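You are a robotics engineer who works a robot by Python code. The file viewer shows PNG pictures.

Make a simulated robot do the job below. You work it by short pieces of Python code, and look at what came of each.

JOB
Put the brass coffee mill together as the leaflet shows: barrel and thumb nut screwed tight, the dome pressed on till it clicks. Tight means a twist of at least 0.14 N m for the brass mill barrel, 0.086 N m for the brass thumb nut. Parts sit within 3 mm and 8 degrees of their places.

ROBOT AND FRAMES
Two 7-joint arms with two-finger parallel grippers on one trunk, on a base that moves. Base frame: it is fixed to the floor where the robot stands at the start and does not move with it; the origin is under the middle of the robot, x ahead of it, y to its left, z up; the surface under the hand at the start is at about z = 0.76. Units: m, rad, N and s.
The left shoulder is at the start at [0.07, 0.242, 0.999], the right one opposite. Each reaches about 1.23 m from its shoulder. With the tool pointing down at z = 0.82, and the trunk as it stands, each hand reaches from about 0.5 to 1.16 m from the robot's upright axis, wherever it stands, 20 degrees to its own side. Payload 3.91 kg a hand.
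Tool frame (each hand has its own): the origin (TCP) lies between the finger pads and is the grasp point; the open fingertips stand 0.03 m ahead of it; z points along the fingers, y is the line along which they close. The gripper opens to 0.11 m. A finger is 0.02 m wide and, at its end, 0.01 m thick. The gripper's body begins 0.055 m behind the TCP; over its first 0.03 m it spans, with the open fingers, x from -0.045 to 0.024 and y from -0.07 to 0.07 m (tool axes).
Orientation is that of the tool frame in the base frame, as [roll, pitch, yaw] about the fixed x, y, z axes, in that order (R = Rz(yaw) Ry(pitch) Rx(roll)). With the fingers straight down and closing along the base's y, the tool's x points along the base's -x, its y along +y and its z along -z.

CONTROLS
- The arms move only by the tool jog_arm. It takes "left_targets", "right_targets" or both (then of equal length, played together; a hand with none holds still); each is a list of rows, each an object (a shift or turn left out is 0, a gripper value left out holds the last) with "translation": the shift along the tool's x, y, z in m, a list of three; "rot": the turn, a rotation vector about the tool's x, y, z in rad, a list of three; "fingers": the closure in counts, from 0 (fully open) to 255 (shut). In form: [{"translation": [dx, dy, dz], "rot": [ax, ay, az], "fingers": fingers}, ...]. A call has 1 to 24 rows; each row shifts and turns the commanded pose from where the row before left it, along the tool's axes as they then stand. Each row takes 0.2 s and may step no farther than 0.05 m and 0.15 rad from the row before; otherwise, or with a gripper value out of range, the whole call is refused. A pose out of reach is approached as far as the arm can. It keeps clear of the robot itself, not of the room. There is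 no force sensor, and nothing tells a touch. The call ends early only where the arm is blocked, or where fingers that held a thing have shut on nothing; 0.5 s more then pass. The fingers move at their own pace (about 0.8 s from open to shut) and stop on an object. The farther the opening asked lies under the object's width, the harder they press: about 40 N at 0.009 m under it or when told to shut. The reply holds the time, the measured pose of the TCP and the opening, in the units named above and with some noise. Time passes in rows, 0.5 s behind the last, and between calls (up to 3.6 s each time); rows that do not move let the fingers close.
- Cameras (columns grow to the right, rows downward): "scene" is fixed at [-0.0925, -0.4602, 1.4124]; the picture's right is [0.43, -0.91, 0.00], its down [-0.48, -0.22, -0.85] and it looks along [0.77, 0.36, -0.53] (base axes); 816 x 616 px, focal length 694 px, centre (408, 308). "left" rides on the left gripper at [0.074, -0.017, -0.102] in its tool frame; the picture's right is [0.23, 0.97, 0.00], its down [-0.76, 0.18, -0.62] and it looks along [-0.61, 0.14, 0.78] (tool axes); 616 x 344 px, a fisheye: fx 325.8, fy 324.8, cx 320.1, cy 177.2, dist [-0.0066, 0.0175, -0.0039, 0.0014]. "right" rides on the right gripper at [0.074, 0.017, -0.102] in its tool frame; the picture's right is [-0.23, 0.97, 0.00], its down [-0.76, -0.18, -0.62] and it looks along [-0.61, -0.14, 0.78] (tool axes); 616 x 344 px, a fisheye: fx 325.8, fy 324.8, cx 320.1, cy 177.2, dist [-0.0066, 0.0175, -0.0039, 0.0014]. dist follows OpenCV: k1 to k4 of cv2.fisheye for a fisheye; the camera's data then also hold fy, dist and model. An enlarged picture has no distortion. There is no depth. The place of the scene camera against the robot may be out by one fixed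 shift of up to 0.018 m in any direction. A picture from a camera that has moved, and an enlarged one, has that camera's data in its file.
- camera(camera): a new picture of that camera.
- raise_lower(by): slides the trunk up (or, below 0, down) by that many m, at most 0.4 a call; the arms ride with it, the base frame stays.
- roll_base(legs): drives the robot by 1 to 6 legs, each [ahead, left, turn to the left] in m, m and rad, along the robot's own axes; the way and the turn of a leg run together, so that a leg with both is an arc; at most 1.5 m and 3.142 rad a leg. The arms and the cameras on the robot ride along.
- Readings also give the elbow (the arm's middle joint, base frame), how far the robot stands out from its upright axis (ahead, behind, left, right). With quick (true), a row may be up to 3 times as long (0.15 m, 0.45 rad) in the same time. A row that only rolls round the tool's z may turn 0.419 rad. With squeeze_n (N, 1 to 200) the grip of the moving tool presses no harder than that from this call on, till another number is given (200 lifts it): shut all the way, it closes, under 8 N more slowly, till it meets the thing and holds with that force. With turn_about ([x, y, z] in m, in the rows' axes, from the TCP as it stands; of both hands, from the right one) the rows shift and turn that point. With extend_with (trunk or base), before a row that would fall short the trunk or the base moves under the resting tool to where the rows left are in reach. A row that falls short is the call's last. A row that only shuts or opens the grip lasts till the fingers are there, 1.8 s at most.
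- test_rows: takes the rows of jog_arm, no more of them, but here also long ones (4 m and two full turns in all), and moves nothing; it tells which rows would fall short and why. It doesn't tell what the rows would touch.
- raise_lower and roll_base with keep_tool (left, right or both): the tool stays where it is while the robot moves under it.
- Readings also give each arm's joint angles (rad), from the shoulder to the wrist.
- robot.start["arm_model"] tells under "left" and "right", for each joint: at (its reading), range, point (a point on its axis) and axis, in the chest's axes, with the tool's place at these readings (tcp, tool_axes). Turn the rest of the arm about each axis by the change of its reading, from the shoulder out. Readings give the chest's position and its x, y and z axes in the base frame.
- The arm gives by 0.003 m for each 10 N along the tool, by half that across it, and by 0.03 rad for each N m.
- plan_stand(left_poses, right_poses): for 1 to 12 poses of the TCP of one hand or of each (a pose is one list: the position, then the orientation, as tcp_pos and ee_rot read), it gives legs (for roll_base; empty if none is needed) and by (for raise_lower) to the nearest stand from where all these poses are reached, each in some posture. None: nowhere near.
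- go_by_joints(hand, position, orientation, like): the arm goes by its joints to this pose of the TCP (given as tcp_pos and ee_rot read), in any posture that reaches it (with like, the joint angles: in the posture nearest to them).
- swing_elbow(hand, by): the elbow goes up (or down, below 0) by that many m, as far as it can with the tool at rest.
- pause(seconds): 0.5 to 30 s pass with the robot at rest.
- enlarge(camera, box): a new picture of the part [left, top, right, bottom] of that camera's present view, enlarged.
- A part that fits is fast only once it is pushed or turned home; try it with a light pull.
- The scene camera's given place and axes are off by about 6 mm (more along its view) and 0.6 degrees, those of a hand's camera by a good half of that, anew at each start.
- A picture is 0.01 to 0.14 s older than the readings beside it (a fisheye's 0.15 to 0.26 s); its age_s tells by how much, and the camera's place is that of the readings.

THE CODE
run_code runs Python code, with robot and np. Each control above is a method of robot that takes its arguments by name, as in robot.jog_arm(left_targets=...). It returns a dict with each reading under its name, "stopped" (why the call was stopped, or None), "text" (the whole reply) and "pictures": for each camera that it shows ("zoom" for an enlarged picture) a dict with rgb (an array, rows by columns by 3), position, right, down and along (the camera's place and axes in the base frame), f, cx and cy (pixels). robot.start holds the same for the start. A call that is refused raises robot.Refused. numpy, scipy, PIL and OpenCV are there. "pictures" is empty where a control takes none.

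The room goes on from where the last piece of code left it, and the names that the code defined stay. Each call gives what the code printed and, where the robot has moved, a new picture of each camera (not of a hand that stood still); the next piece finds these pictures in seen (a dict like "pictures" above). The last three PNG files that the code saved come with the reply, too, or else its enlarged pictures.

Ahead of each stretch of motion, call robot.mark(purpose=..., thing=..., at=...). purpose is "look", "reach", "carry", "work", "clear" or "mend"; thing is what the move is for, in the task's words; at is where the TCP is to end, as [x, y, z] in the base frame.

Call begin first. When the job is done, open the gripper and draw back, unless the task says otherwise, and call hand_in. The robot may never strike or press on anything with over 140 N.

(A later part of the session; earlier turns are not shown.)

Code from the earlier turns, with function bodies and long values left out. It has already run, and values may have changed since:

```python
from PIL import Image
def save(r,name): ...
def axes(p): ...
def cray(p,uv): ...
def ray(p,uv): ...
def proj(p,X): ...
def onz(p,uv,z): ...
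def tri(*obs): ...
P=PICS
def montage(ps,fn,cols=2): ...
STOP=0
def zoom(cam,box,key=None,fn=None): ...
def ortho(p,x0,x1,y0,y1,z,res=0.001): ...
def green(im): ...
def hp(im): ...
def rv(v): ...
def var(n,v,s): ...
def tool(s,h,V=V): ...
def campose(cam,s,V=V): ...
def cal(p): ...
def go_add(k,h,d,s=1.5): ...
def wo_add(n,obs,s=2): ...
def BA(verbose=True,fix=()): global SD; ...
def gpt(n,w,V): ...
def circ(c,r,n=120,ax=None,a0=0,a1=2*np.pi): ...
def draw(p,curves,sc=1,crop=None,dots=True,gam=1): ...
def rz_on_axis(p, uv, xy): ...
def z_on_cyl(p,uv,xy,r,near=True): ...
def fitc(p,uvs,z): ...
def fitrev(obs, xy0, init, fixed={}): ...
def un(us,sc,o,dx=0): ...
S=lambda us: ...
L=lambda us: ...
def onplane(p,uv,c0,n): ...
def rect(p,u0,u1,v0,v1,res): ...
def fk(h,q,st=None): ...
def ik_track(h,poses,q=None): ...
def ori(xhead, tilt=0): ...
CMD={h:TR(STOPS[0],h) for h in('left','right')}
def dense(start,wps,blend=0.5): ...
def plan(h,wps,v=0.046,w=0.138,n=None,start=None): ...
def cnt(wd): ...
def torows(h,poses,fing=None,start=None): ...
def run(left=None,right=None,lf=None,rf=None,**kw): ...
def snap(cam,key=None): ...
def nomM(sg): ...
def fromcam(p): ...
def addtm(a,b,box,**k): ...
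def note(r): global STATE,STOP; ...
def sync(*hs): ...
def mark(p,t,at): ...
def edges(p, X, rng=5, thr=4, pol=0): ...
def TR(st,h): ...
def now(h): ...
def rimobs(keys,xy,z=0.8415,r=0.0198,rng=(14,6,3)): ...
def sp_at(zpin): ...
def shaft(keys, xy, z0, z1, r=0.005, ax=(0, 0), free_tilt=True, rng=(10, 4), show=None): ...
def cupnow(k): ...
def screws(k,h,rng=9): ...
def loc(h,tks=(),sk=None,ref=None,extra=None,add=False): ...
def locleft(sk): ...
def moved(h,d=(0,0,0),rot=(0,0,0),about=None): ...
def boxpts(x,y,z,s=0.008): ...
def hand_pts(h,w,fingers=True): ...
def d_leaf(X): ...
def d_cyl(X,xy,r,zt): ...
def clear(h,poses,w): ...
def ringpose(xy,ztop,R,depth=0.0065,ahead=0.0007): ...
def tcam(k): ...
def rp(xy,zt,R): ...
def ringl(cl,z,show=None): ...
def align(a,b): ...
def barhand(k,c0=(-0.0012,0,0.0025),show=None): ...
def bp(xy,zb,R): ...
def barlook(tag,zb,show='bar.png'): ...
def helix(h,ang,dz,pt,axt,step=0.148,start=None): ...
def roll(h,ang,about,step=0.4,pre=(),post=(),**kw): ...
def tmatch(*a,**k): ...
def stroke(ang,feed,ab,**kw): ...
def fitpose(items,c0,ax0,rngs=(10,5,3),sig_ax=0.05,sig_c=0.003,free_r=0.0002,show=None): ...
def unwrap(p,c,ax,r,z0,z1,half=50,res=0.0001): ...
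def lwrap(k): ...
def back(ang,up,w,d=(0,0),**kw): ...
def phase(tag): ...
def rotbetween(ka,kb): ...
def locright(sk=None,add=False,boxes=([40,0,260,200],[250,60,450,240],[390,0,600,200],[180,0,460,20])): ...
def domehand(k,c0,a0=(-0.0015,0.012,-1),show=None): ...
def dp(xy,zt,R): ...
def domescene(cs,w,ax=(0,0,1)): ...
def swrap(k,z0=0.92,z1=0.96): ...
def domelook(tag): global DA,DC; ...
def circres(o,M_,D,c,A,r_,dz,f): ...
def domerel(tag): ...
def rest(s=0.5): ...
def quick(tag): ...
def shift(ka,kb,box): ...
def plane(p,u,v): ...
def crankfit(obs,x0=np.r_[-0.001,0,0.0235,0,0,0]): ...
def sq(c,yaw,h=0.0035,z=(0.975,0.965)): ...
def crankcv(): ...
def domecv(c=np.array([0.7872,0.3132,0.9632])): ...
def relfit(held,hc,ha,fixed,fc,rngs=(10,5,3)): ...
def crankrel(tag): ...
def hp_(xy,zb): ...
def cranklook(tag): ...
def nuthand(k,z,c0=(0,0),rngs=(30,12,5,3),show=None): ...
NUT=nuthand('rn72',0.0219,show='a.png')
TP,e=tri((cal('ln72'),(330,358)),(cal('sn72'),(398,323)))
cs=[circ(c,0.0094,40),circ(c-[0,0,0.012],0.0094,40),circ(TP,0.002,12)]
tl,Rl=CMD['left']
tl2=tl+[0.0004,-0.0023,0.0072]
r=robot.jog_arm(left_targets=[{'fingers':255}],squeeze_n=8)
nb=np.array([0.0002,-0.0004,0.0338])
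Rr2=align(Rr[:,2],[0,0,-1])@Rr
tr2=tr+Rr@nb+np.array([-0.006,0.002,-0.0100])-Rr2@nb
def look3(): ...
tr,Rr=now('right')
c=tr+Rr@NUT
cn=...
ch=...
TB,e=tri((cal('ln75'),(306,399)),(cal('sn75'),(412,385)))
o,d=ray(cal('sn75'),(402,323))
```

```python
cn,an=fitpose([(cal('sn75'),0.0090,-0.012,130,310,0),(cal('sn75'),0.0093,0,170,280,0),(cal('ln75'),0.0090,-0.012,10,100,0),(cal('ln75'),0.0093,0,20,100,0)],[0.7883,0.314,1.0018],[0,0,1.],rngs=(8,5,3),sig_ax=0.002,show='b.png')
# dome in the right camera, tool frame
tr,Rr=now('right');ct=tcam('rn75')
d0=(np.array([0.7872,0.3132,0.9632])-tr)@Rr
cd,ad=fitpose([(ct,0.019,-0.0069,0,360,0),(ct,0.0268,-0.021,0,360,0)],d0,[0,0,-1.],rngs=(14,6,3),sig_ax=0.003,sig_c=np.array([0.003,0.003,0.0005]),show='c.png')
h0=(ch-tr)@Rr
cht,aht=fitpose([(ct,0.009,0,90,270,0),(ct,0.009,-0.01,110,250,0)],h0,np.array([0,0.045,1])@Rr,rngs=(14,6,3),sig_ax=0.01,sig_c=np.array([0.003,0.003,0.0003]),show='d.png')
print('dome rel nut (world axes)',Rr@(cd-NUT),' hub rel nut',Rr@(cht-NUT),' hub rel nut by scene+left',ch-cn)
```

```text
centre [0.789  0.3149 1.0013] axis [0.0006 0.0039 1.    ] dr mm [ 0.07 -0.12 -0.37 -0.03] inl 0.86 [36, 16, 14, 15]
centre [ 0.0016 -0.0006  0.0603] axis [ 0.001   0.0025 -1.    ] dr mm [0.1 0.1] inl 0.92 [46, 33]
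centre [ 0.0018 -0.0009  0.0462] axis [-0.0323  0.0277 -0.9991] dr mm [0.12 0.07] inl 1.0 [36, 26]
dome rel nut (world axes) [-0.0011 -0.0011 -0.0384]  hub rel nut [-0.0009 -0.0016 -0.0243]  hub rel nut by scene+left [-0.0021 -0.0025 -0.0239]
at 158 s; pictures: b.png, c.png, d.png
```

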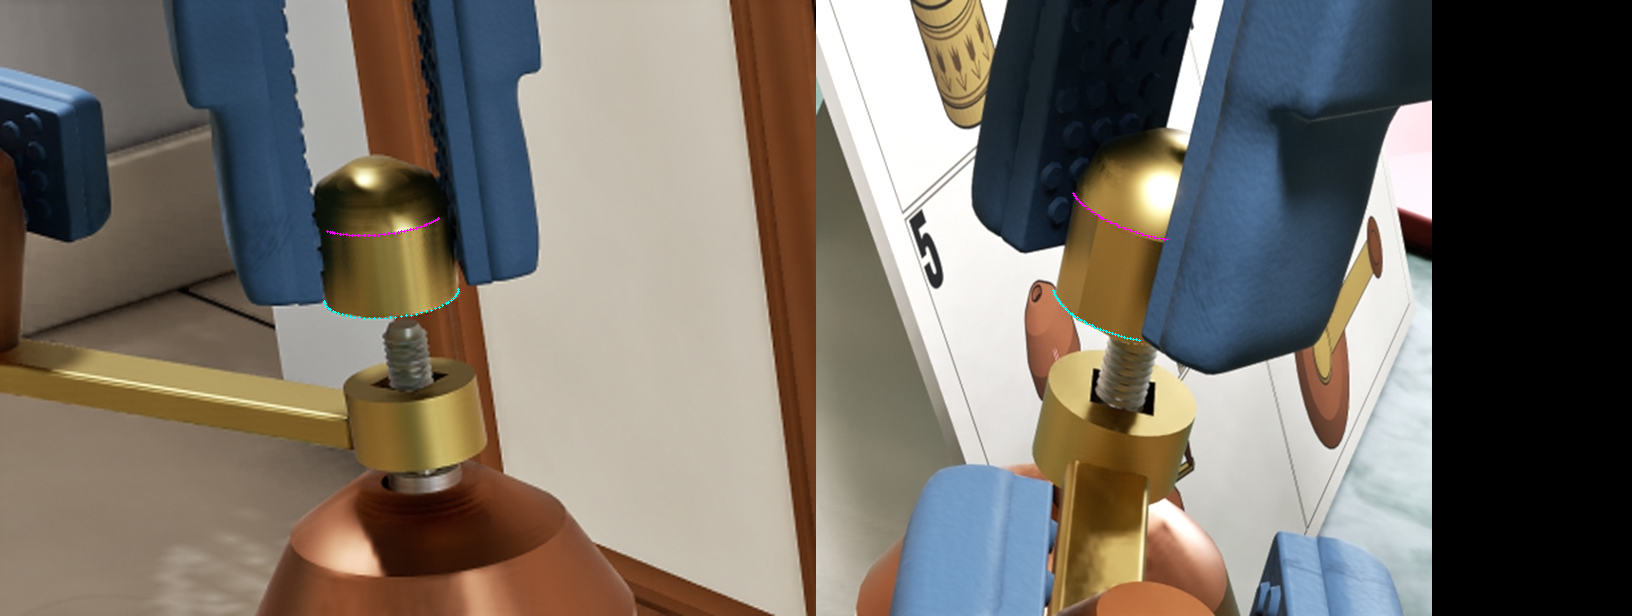

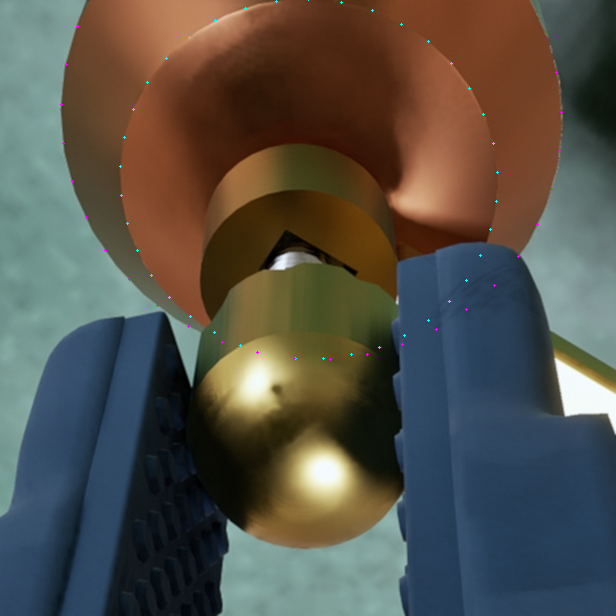

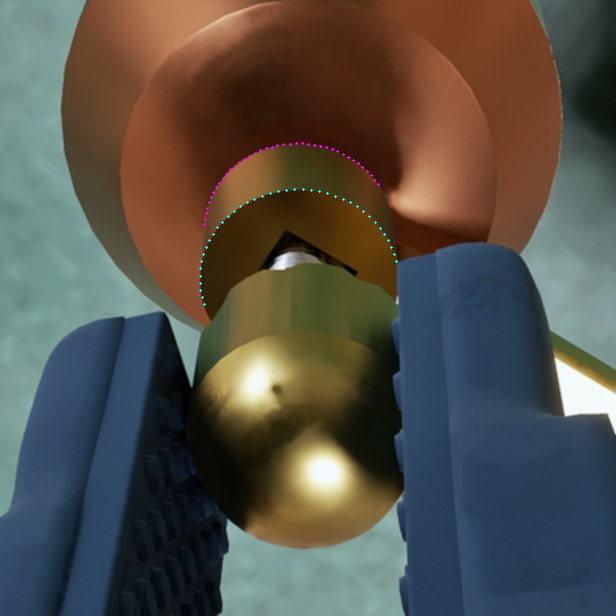

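```python
tr,Rr=CMD['right']
d=np.array([-0.0012,-0.0017,0])
mark('carry','brass thumb nut',tr+d+[0,0,-0.007])
run(right=[(tr+d*0.8+[0,0,-0.0007],Rr),(tr+d+[0,0,-0.0022],Rr),(tr+d+[0,0,-0.0047],Rr),(tr+d+[0,0,-0.007],Rr)])
rest();look3()
def nutfit(z0=None,show='b.png',c0=None):
    s=str(STOP);tr,Rr=now('right');c=tr+Rr@NUT if c0 is None else np.array(c0)
    if z0: c[2]=z0
    return fitpose([(cal('sn'+s),0.0090,-0.012,130,310,0),(cal('sn'+s),0.0093,0,170,280,0),(cal('ln'+s),0.0090,-0.012,10,100,0),(cal('ln'+s),0.0093,0,20,100,0)],c,[0,0,1.],rngs=(10,5,3),sig_ax=0.002,show=show)
```

```text
stop 76 t 159.2 stopped: None chest [0.0105, 0.0055, 0.9993] [0.0102, 0.0058, 0.9999]
  left [0.7877 0.4086 0.9956] err mm [-1.  -0.6  0.7] rot mrad [-4.  1.  1.] w 0.0174 q [ 0.95  1.06 -0.64  1.57  2.63 -1.31  1.96] elbow [0.32 0.7  0.86]
  right [0.7863 0.3113 1.0154] err mm [-1.3 -1.1  0.8] rot mrad [ 1.  5. -1.] w 0.0177 q [ 1.87 -0.1  -1.57  1.13 -1.29  1.66 -2.7 ] elbow [ 0.58 -0.16  1.15]
stop 77 t 159.7 stopped: None chest [0.0105, 0.0056, 0.9993] [0.0102, 0.0058, 0.9999]
  left [0.7876 0.4086 0.9956] err mm [-1.1 -0.6  0.7] rot mrad [-5.  1.  1.] w 0.0174 q [ 0.95  1.06 -0.64  1.57  2.63 -1.31  1.96] elbow [0.32 0.7  0.86]
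  right [0.7862 0.3113 1.0154] err mm [-1.4 -1.2  0.8] rot mrad [ 0.  5. -1.] w 0.0177 q [ 1.87 -0.1  -1.57  1.13 -1.29  1.66 -2.7 ] elbow [ 0.58 -0.16  1.15]
at 160 s; pictures: scene, right, a.png
```

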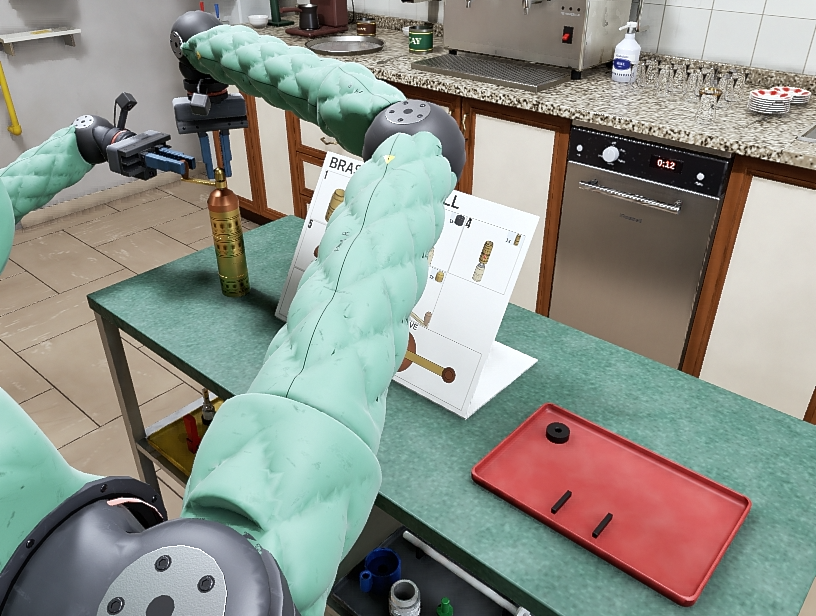

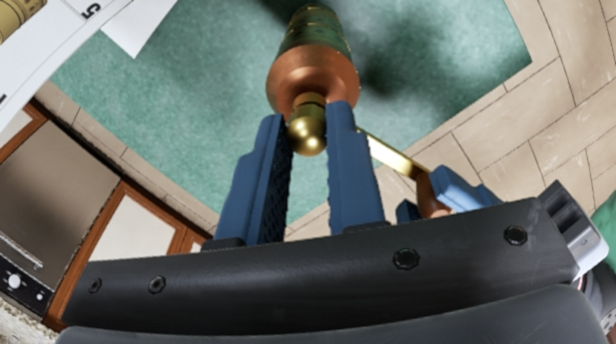

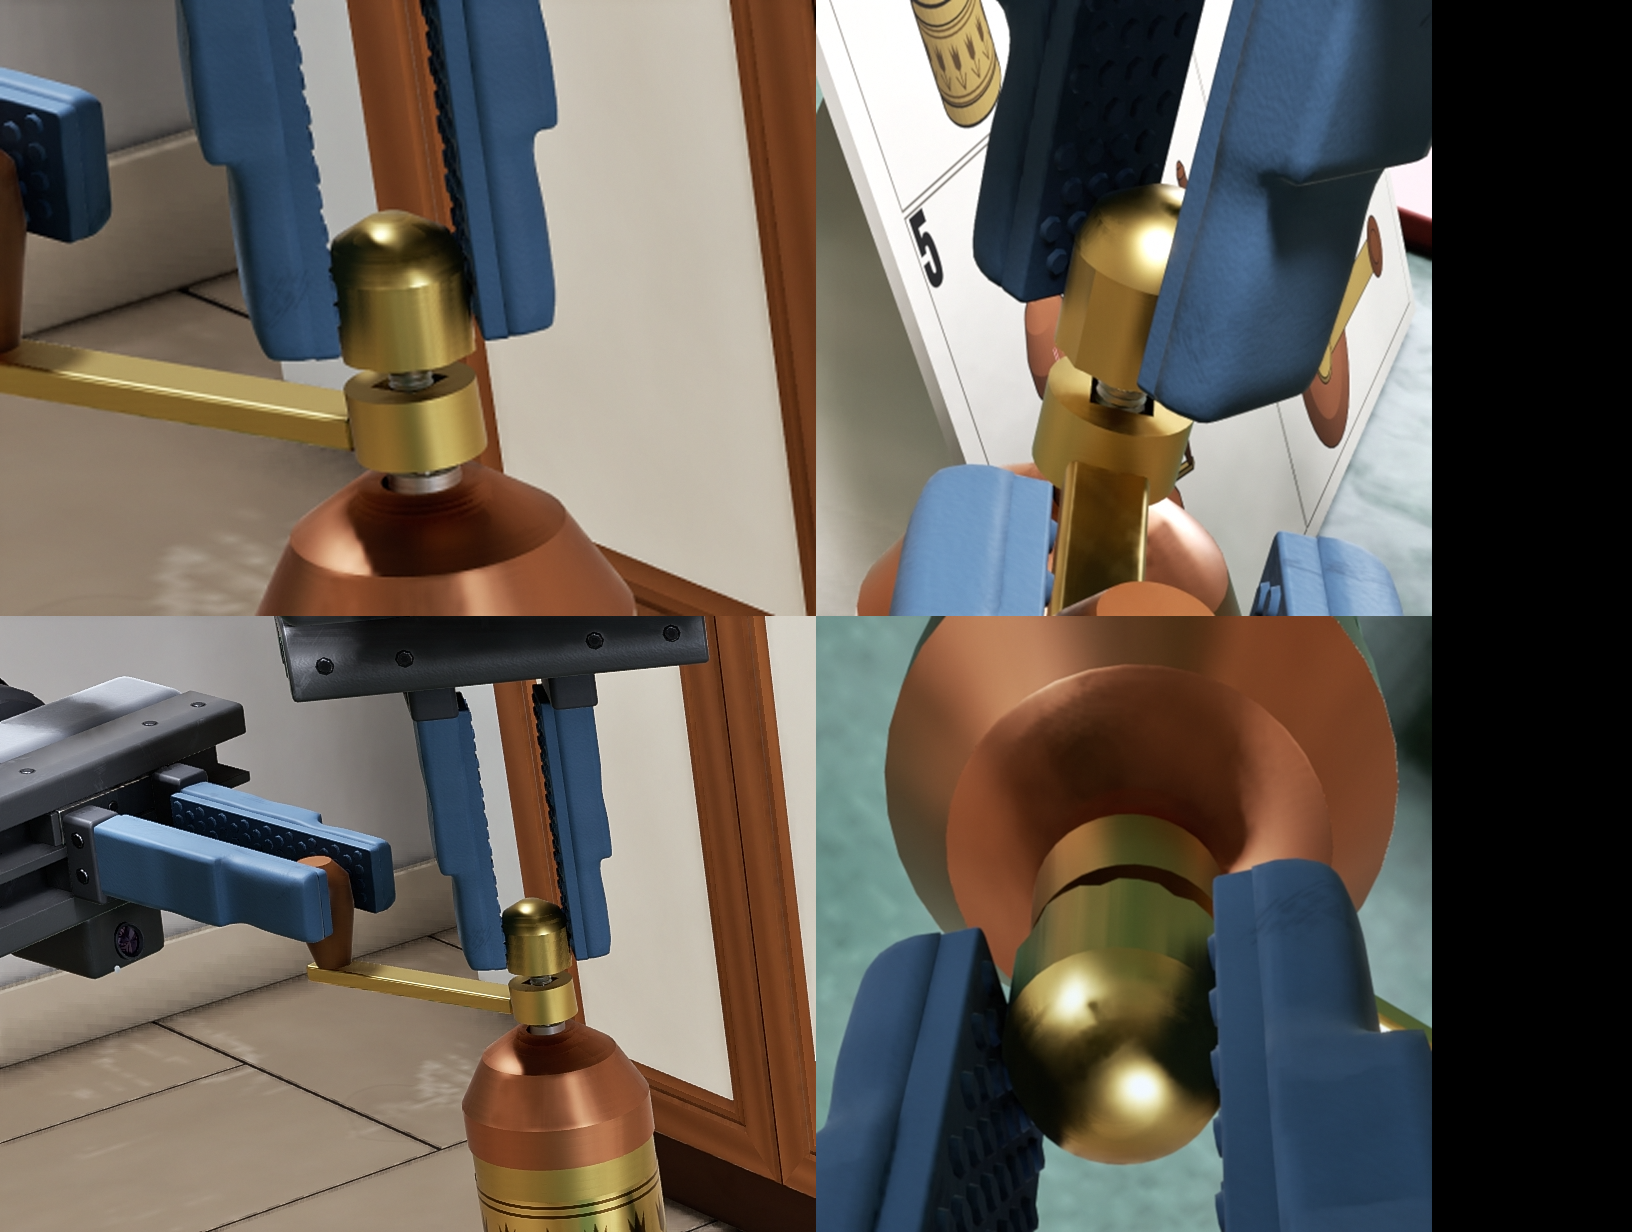

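```python
n77,_=nutfit()
tr,Rr=CMD['right']
mark('carry','brass thumb nut',tr+[0,0,-0.0036])
run(right=[(tr+[0,0,-0.002],Rr),(tr+[0,0,-0.0036],Rr)])
rest();look3()
n79,_=nutfit()
```

```text
centre [0.7868 0.3109 0.9934] axis [-0.0005  0.0005  1.    ] dr mm [-0.14 -0.27  0.09  0.04] inl 0.89 [23, 6, 18, 14]
stop 78 t 160.6 stopped: None chest [0.0103, 0.0055, 0.9994] [0.01, 0.0057, 0.9999]
  left [0.7876 0.4087 0.9958] err mm [-1.1 -0.5  0.9] rot mrad [-5.  1.  1.] w 0.0174 q [ 0.95  1.06 -0.64  1.57  2.63 -1.31  1.96] elbow [0.32 0.7  0.86]
  right [0.7862 0.3119 1.0119] err mm [-1.4 -0.6  0.9] rot mrad [-1.  4. -0.] w 0.0177 q [ 1.87 -0.1  -1.57  1.13 -1.3   1.66 -2.69] elbow [ 0.58 -0.15  1.15]
stop 79 t 161.1 stopped: None chest [0.0103, 0.0054, 0.9993] [0.01, 0.0057, 0.9999]
  left [0.7876 0.4087 0.9957] err mm [-1.1 -0.5  0.8] rot mrad [-4.  1.  1.] w 0.0174 q [ 0.95  1.06 -0.64  1.57  2.63 -1.31  1.96] elbow [0.32 0.71 0.86]
  right [0.7863 0.3119 1.0119] err mm [-1.4 -0.6  0.9] rot mrad [-1.  4. -0.] w 0.0177 q [ 1.87 -0.1  -1.57  1.13 -1.3   1.66 -2.69] elbow [ 0.58 -0.15  1.15]
centre [0.7861 0.3118 0.9894] axis [-0.0006 -0.0017  1.    ] dr mm [ 0.04 -0.15  0.21  0.04] inl 0.91 [35, 1, 18, 14]
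at 161 s; pictures: scene, right, a.png, b.png
```

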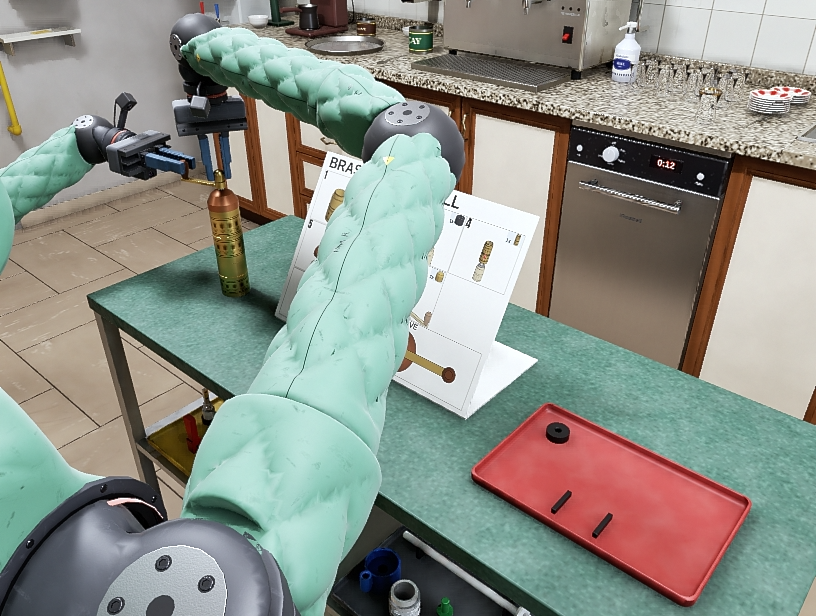

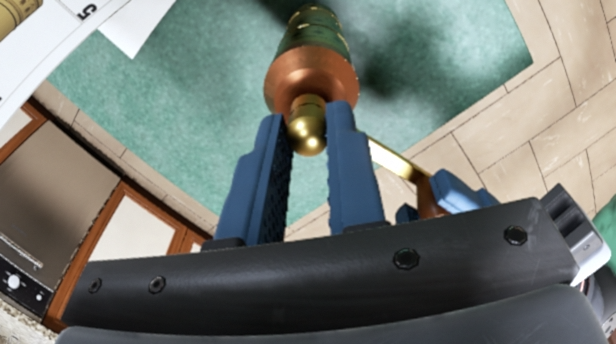

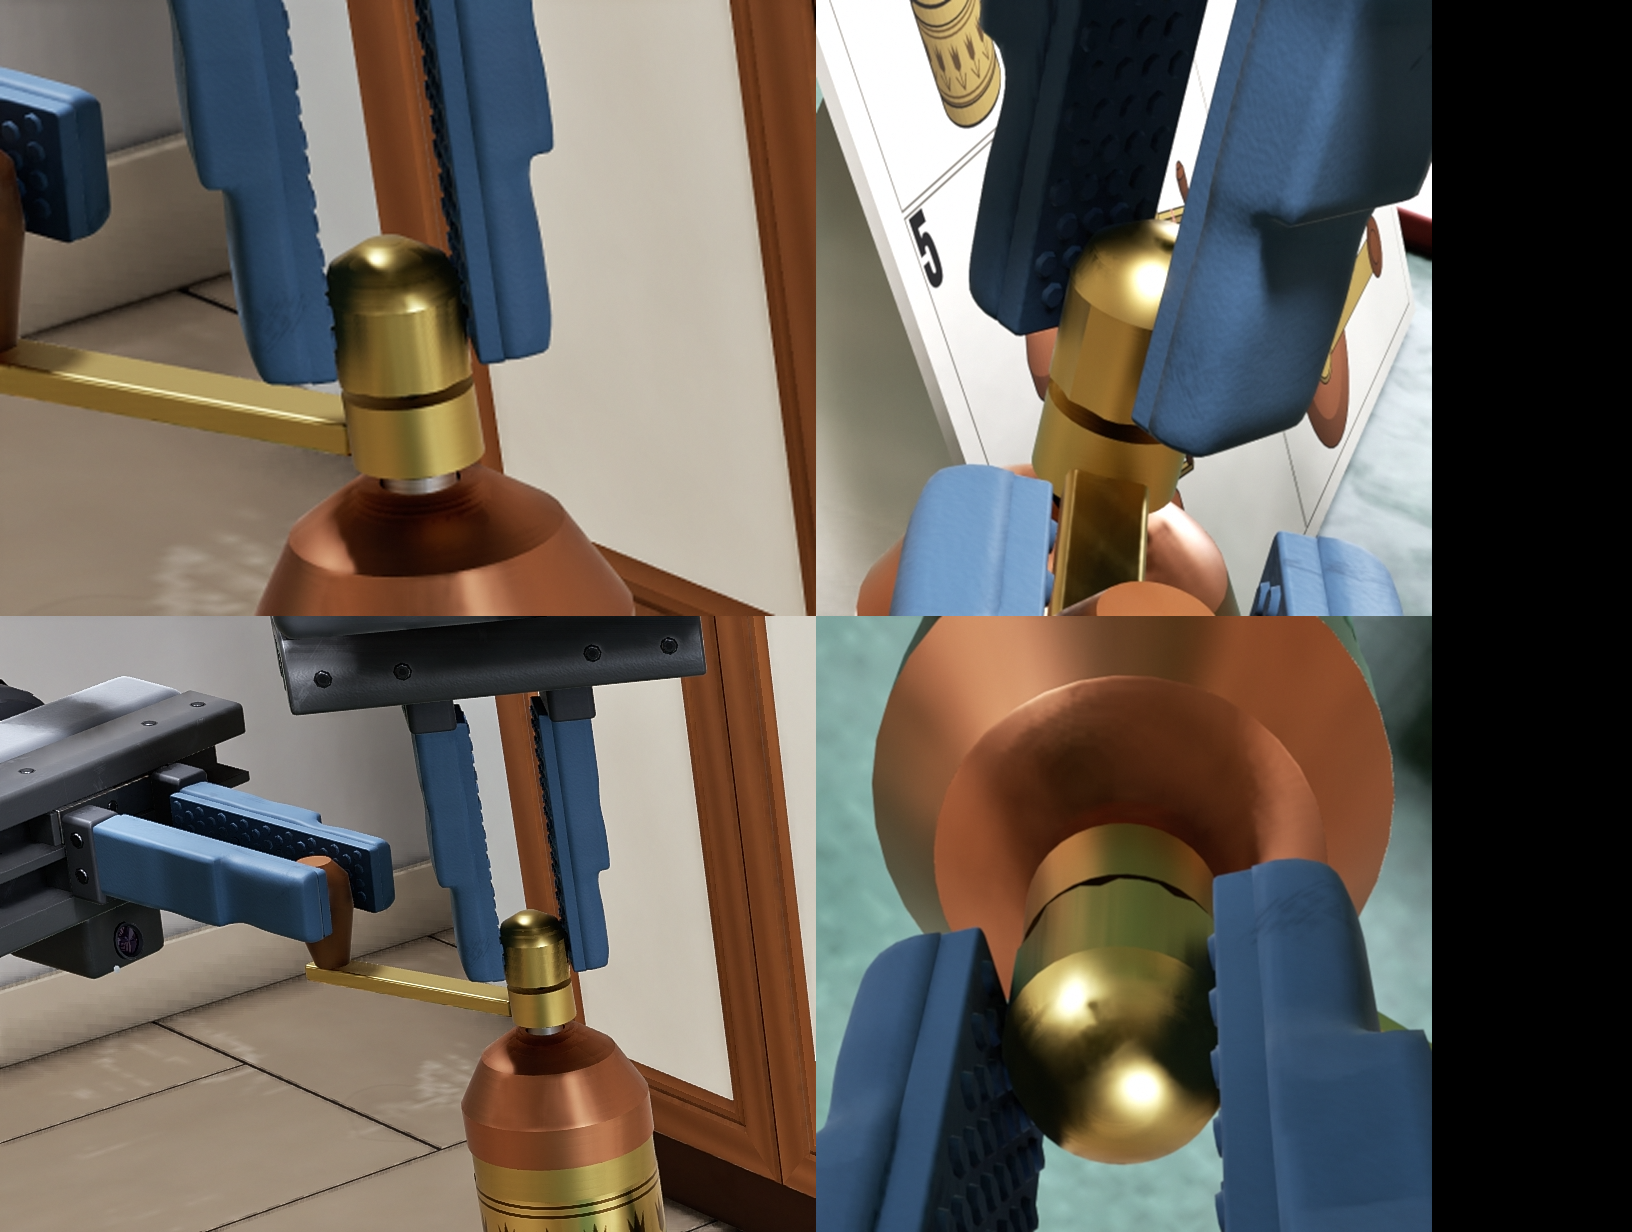

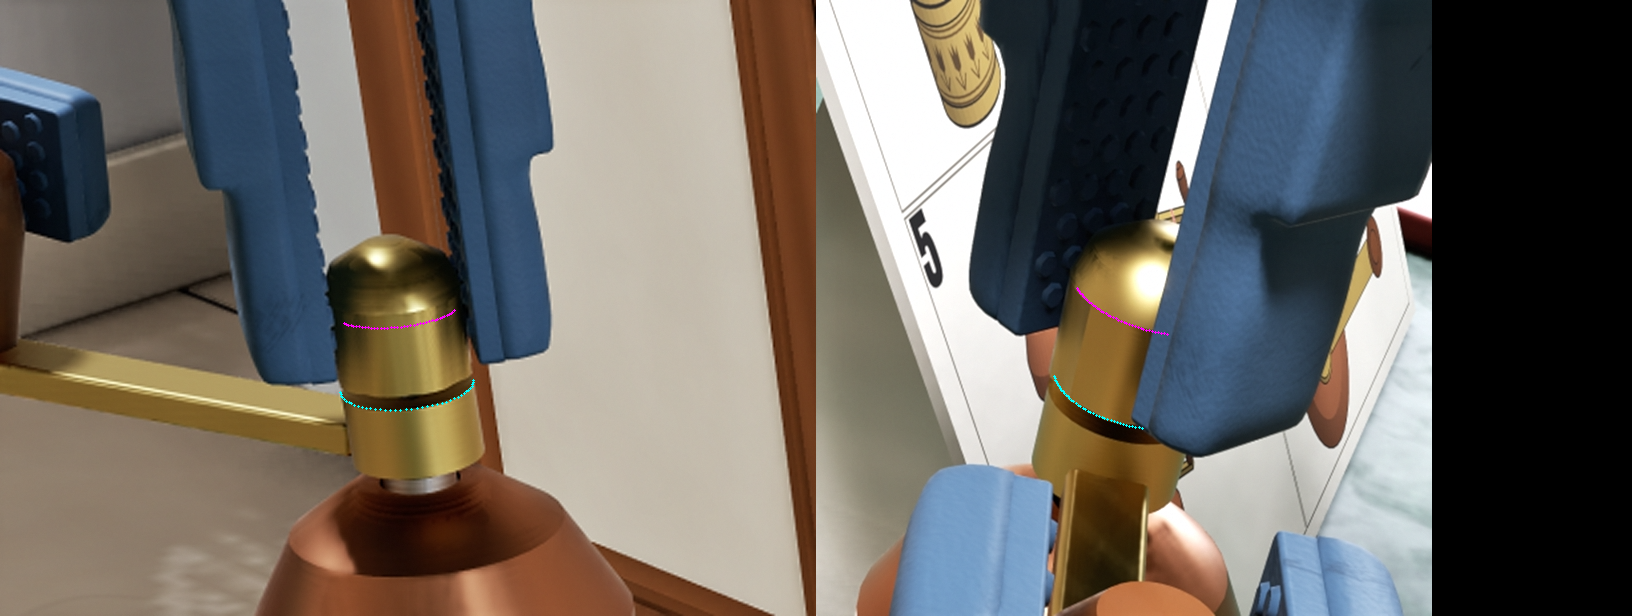

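```python
print([ (j['range']) for j in robot.start['arm_model']['right']['joints']] if 'joints' in robot.start['arm_model']['right'] else robot.start['arm_model']['right'].keys())
for ang in (5.4,5.6,5.8):
    n=int(np.ceil((ang-0.28)/0.4))
    rows=[{'translation':[0,0,0.0016],'rot':[0,0,0.14]}]+[{'rot':[0,0,(ang-0.28)/n]}]*n+[{'translation':[0,0,0.0005],'rot':[0,0,0.14]}]
    print(ang,robot.test_rows(right_targets=rows)['text'])
print('nut shift',shift('sn77','sn79',[330,195,480,330]),'hub',shift('sn77','sn79',[250,405,500,485]))
print('in hand',shift('rn77','rn79',[190,300,390,550]))
clear('right',helix('right',5.5,0.002,np.zeros(3),np.array([0,0,1.])),0.03)
montage([draw(P[k],[],3,[300,270,520,510]) for k in('sn77','sn79')]+[draw(P[k],[],3,[190,290,410,530]) for k in('ln77','ln79')],'a.png')
```

```text
dict_keys(['at', 'range', 'point', 'axis', 'slides', 'tcp', 'tool_axes'])
5.4 every row is in reach
5.6 every row is in reach
5.8 every row is in reach
nut shift [-3.3605 24.1743] hub [-1.5744  4.4612]
in hand [-0.1407 -0.323 ]
{'leaf': (124, 33), 'arm-leaf': (159, 0), 'table': (219, 37), 'other': (34, 23), '-ikerr': (0, 1), 'spindle': (9, 24), 'mill': (16, 37), 'knob2': (39, 24), 'stand': (343, 0)} q [ 2.24 -0.23 -2.22  1.11 -0.59  1.3   2.54] n 38
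at 161 s; pictures: scene, a.png
```

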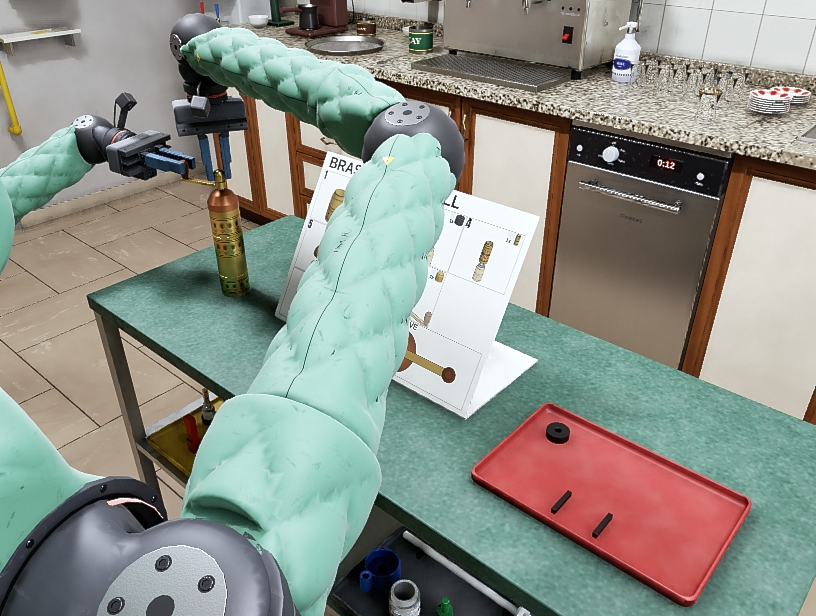

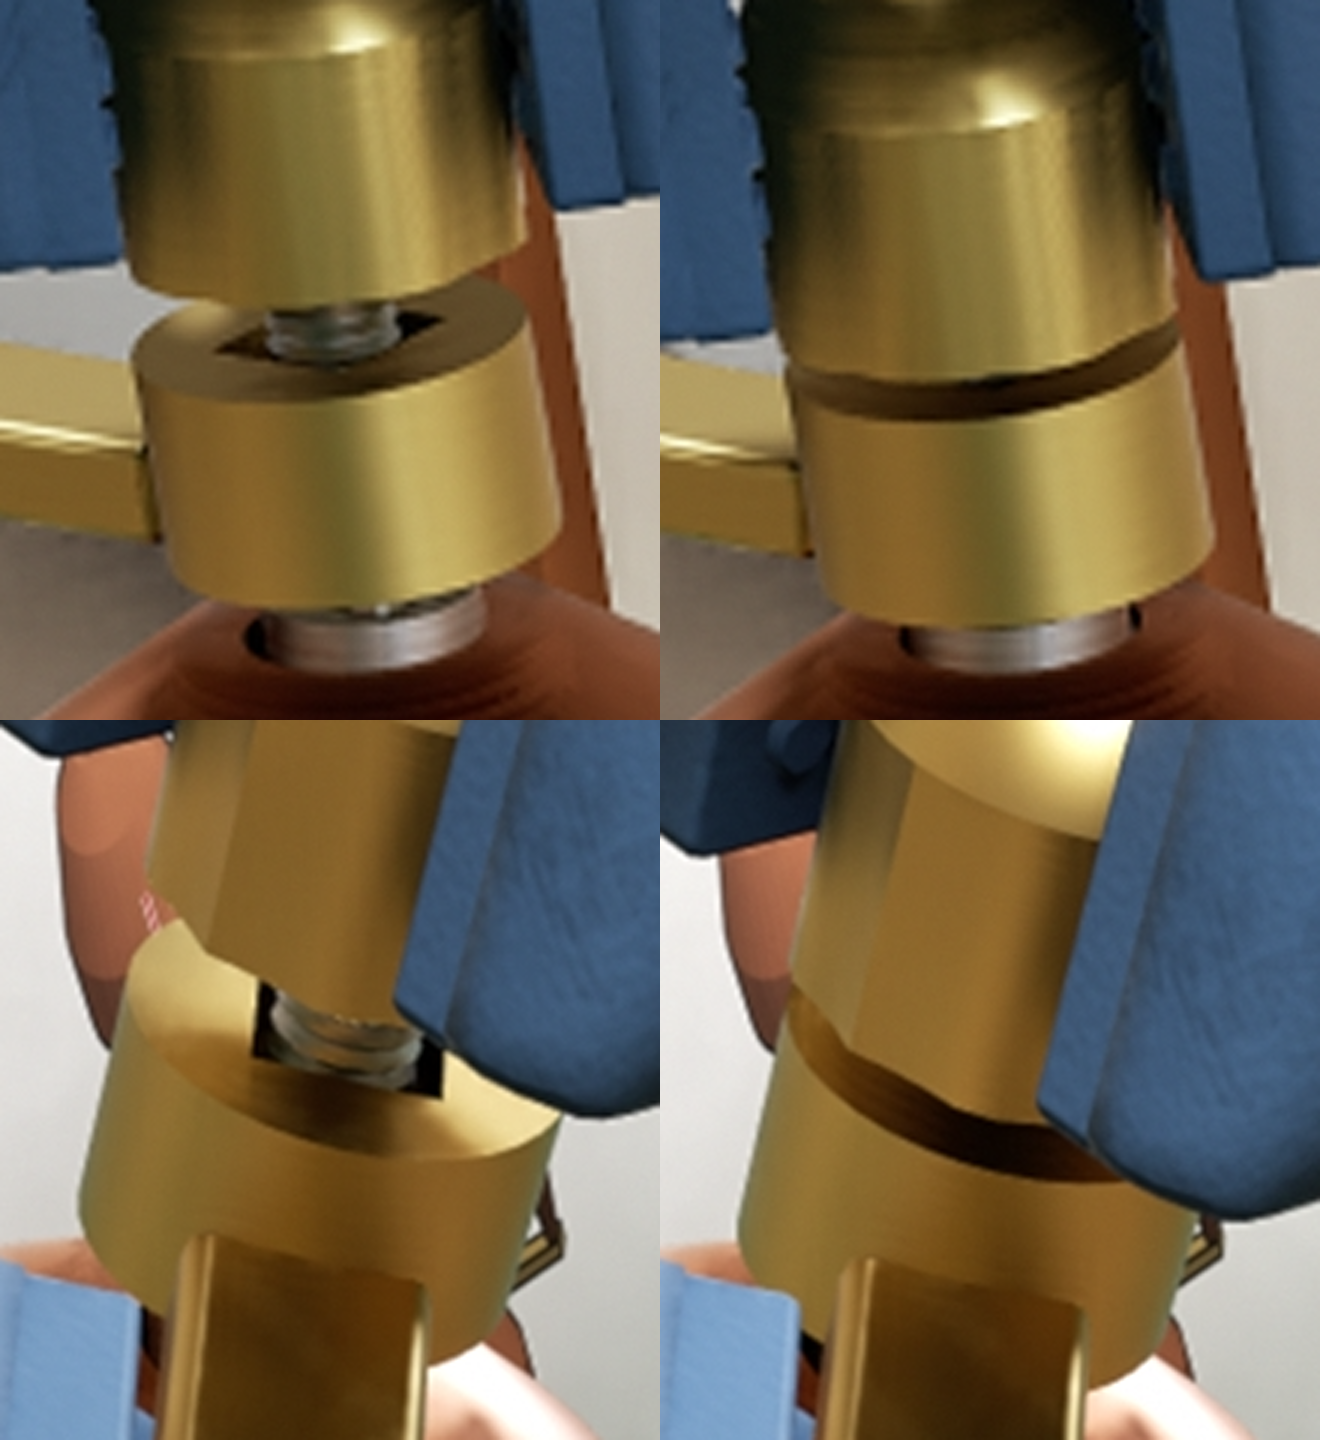

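```python
mark('work','brass thumb nut',CMD['right'][0]-[0,0,0.0022])
roll('right',5.3-0.28,[0,0,0],pre=[{'translation':[0,0,0.0018],'rot':[0,0,0.14]}],post=[{'translation':[0,0,0.0004],'rot':[0,0,0.14]}])
rest();look3()
```

```text
stop 80 t 164.6 stopped: None chest [0.0091, 0.0056, 0.9989] [0.0095, 0.0056, 0.9999]
  left [0.7878 0.4084 0.9957] err mm [-0.9 -0.8  0.8] rot mrad [-5.  1.  1.] w 0.0174 q [ 0.95  1.06 -0.64  1.57  2.63 -1.31  1.96] elbow [0.32 0.7  0.86]
  right [0.786  0.313  1.0101] err mm [-1.6  0.5  1.4] rot mrad [ 1. -2.  1.] w 0.0175 q [ 2.21 -0.2  -2.13  1.14 -0.7   1.33  2.4 ] elbow [ 0.5  -0.11  1.3 ]
["right joints allow a turn about the tool's z of: [0.698, -5.585]"]
stop 81 t 165.1 stopped: None chest [0.009, 0.0057, 0.9989] [0.0094, 0.0057, 0.9999]
  left [0.7876 0.4085 0.9958] err mm [-1.1 -0.7  0.9] rot mrad [-4.  1.  2.] w 0.0174 q [ 0.95  1.06 -0.64  1.57  2.63 -1.31  1.96] elbow [0.32 0.7  0.86]
  right [0.7861 0.3131 1.0102] err mm [-1.6  0.6  1.4] rot mrad [ 1. -2.  1.] w 0.0175 q [ 2.21 -0.2  -2.13  1.14 -0.7   1.33  2.4 ] elbow [ 0.5  -0.11  1.3 ]
at 165 s; pictures: scene, right, a.png
```

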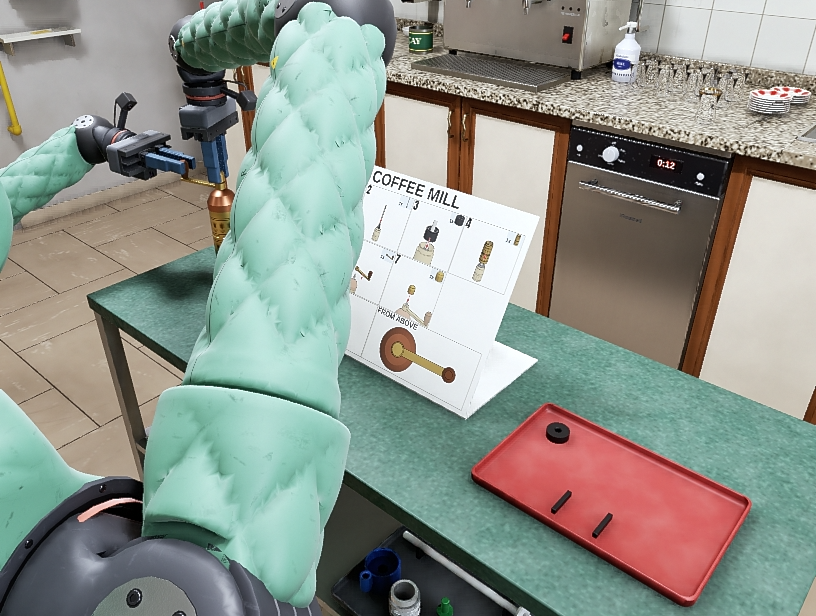

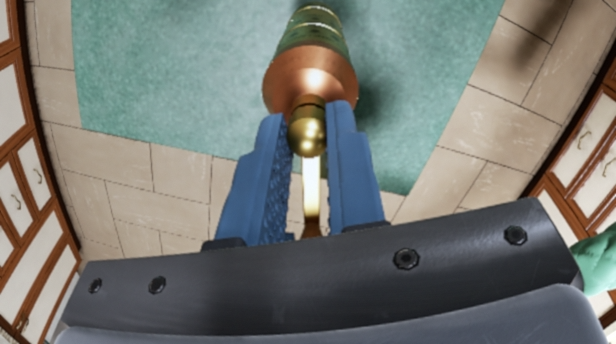

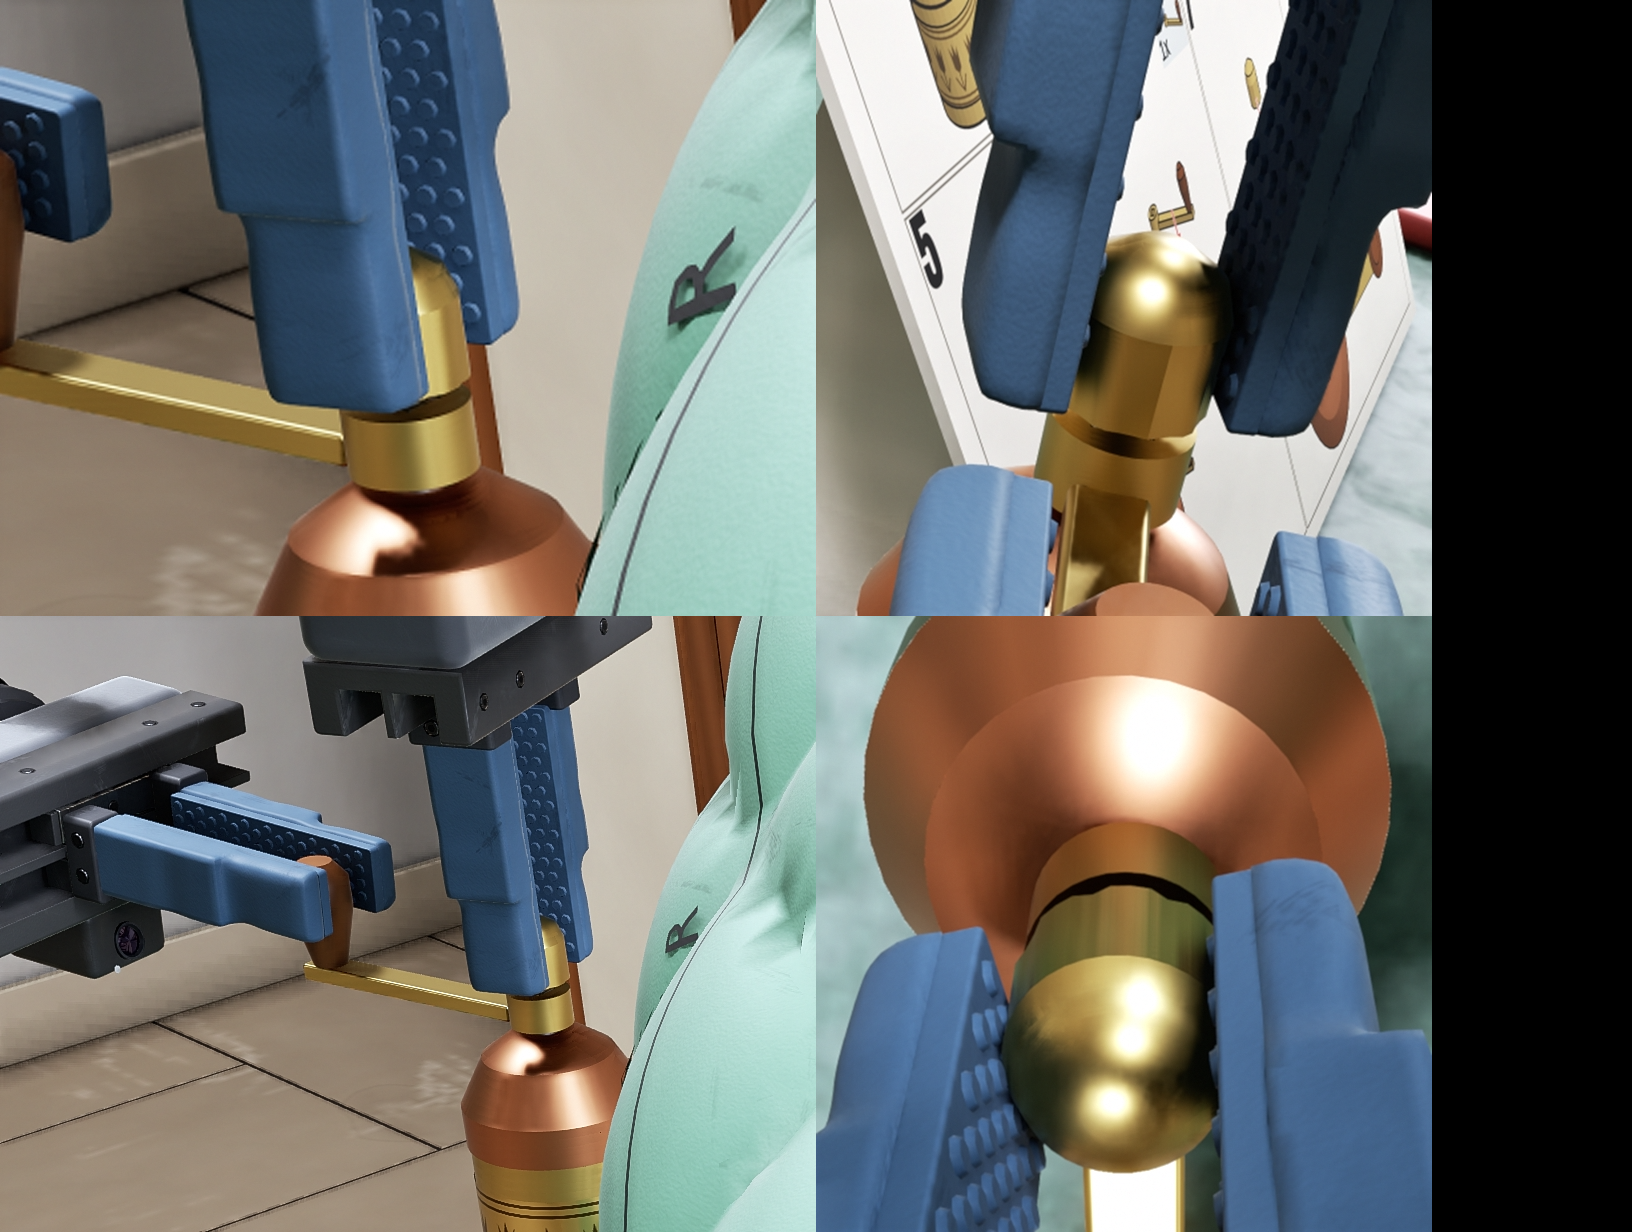

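```python
zoom('scene',[375,245,455,335],'leaf7');zoom('scene',[450,215,530,305],'leaf4')
montage([P['leaf7'],P['leaf4']],'b.png')
montage([draw(P[k],[],2.5,[300,270,520,510]) for k in('sn72','sn79','sn81')]+[draw(P[k],[],2.5,[190,290,410,530]) for k in('ln77','ln79','ln81')],'a.png',3)
montage([draw(P[k],[],3,[170,180,430,570],gam=0.7) for k in('rn79','rn81')],'c.png',2)
```

```text
at 165 s; pictures: b.png, a.png, c.png
```

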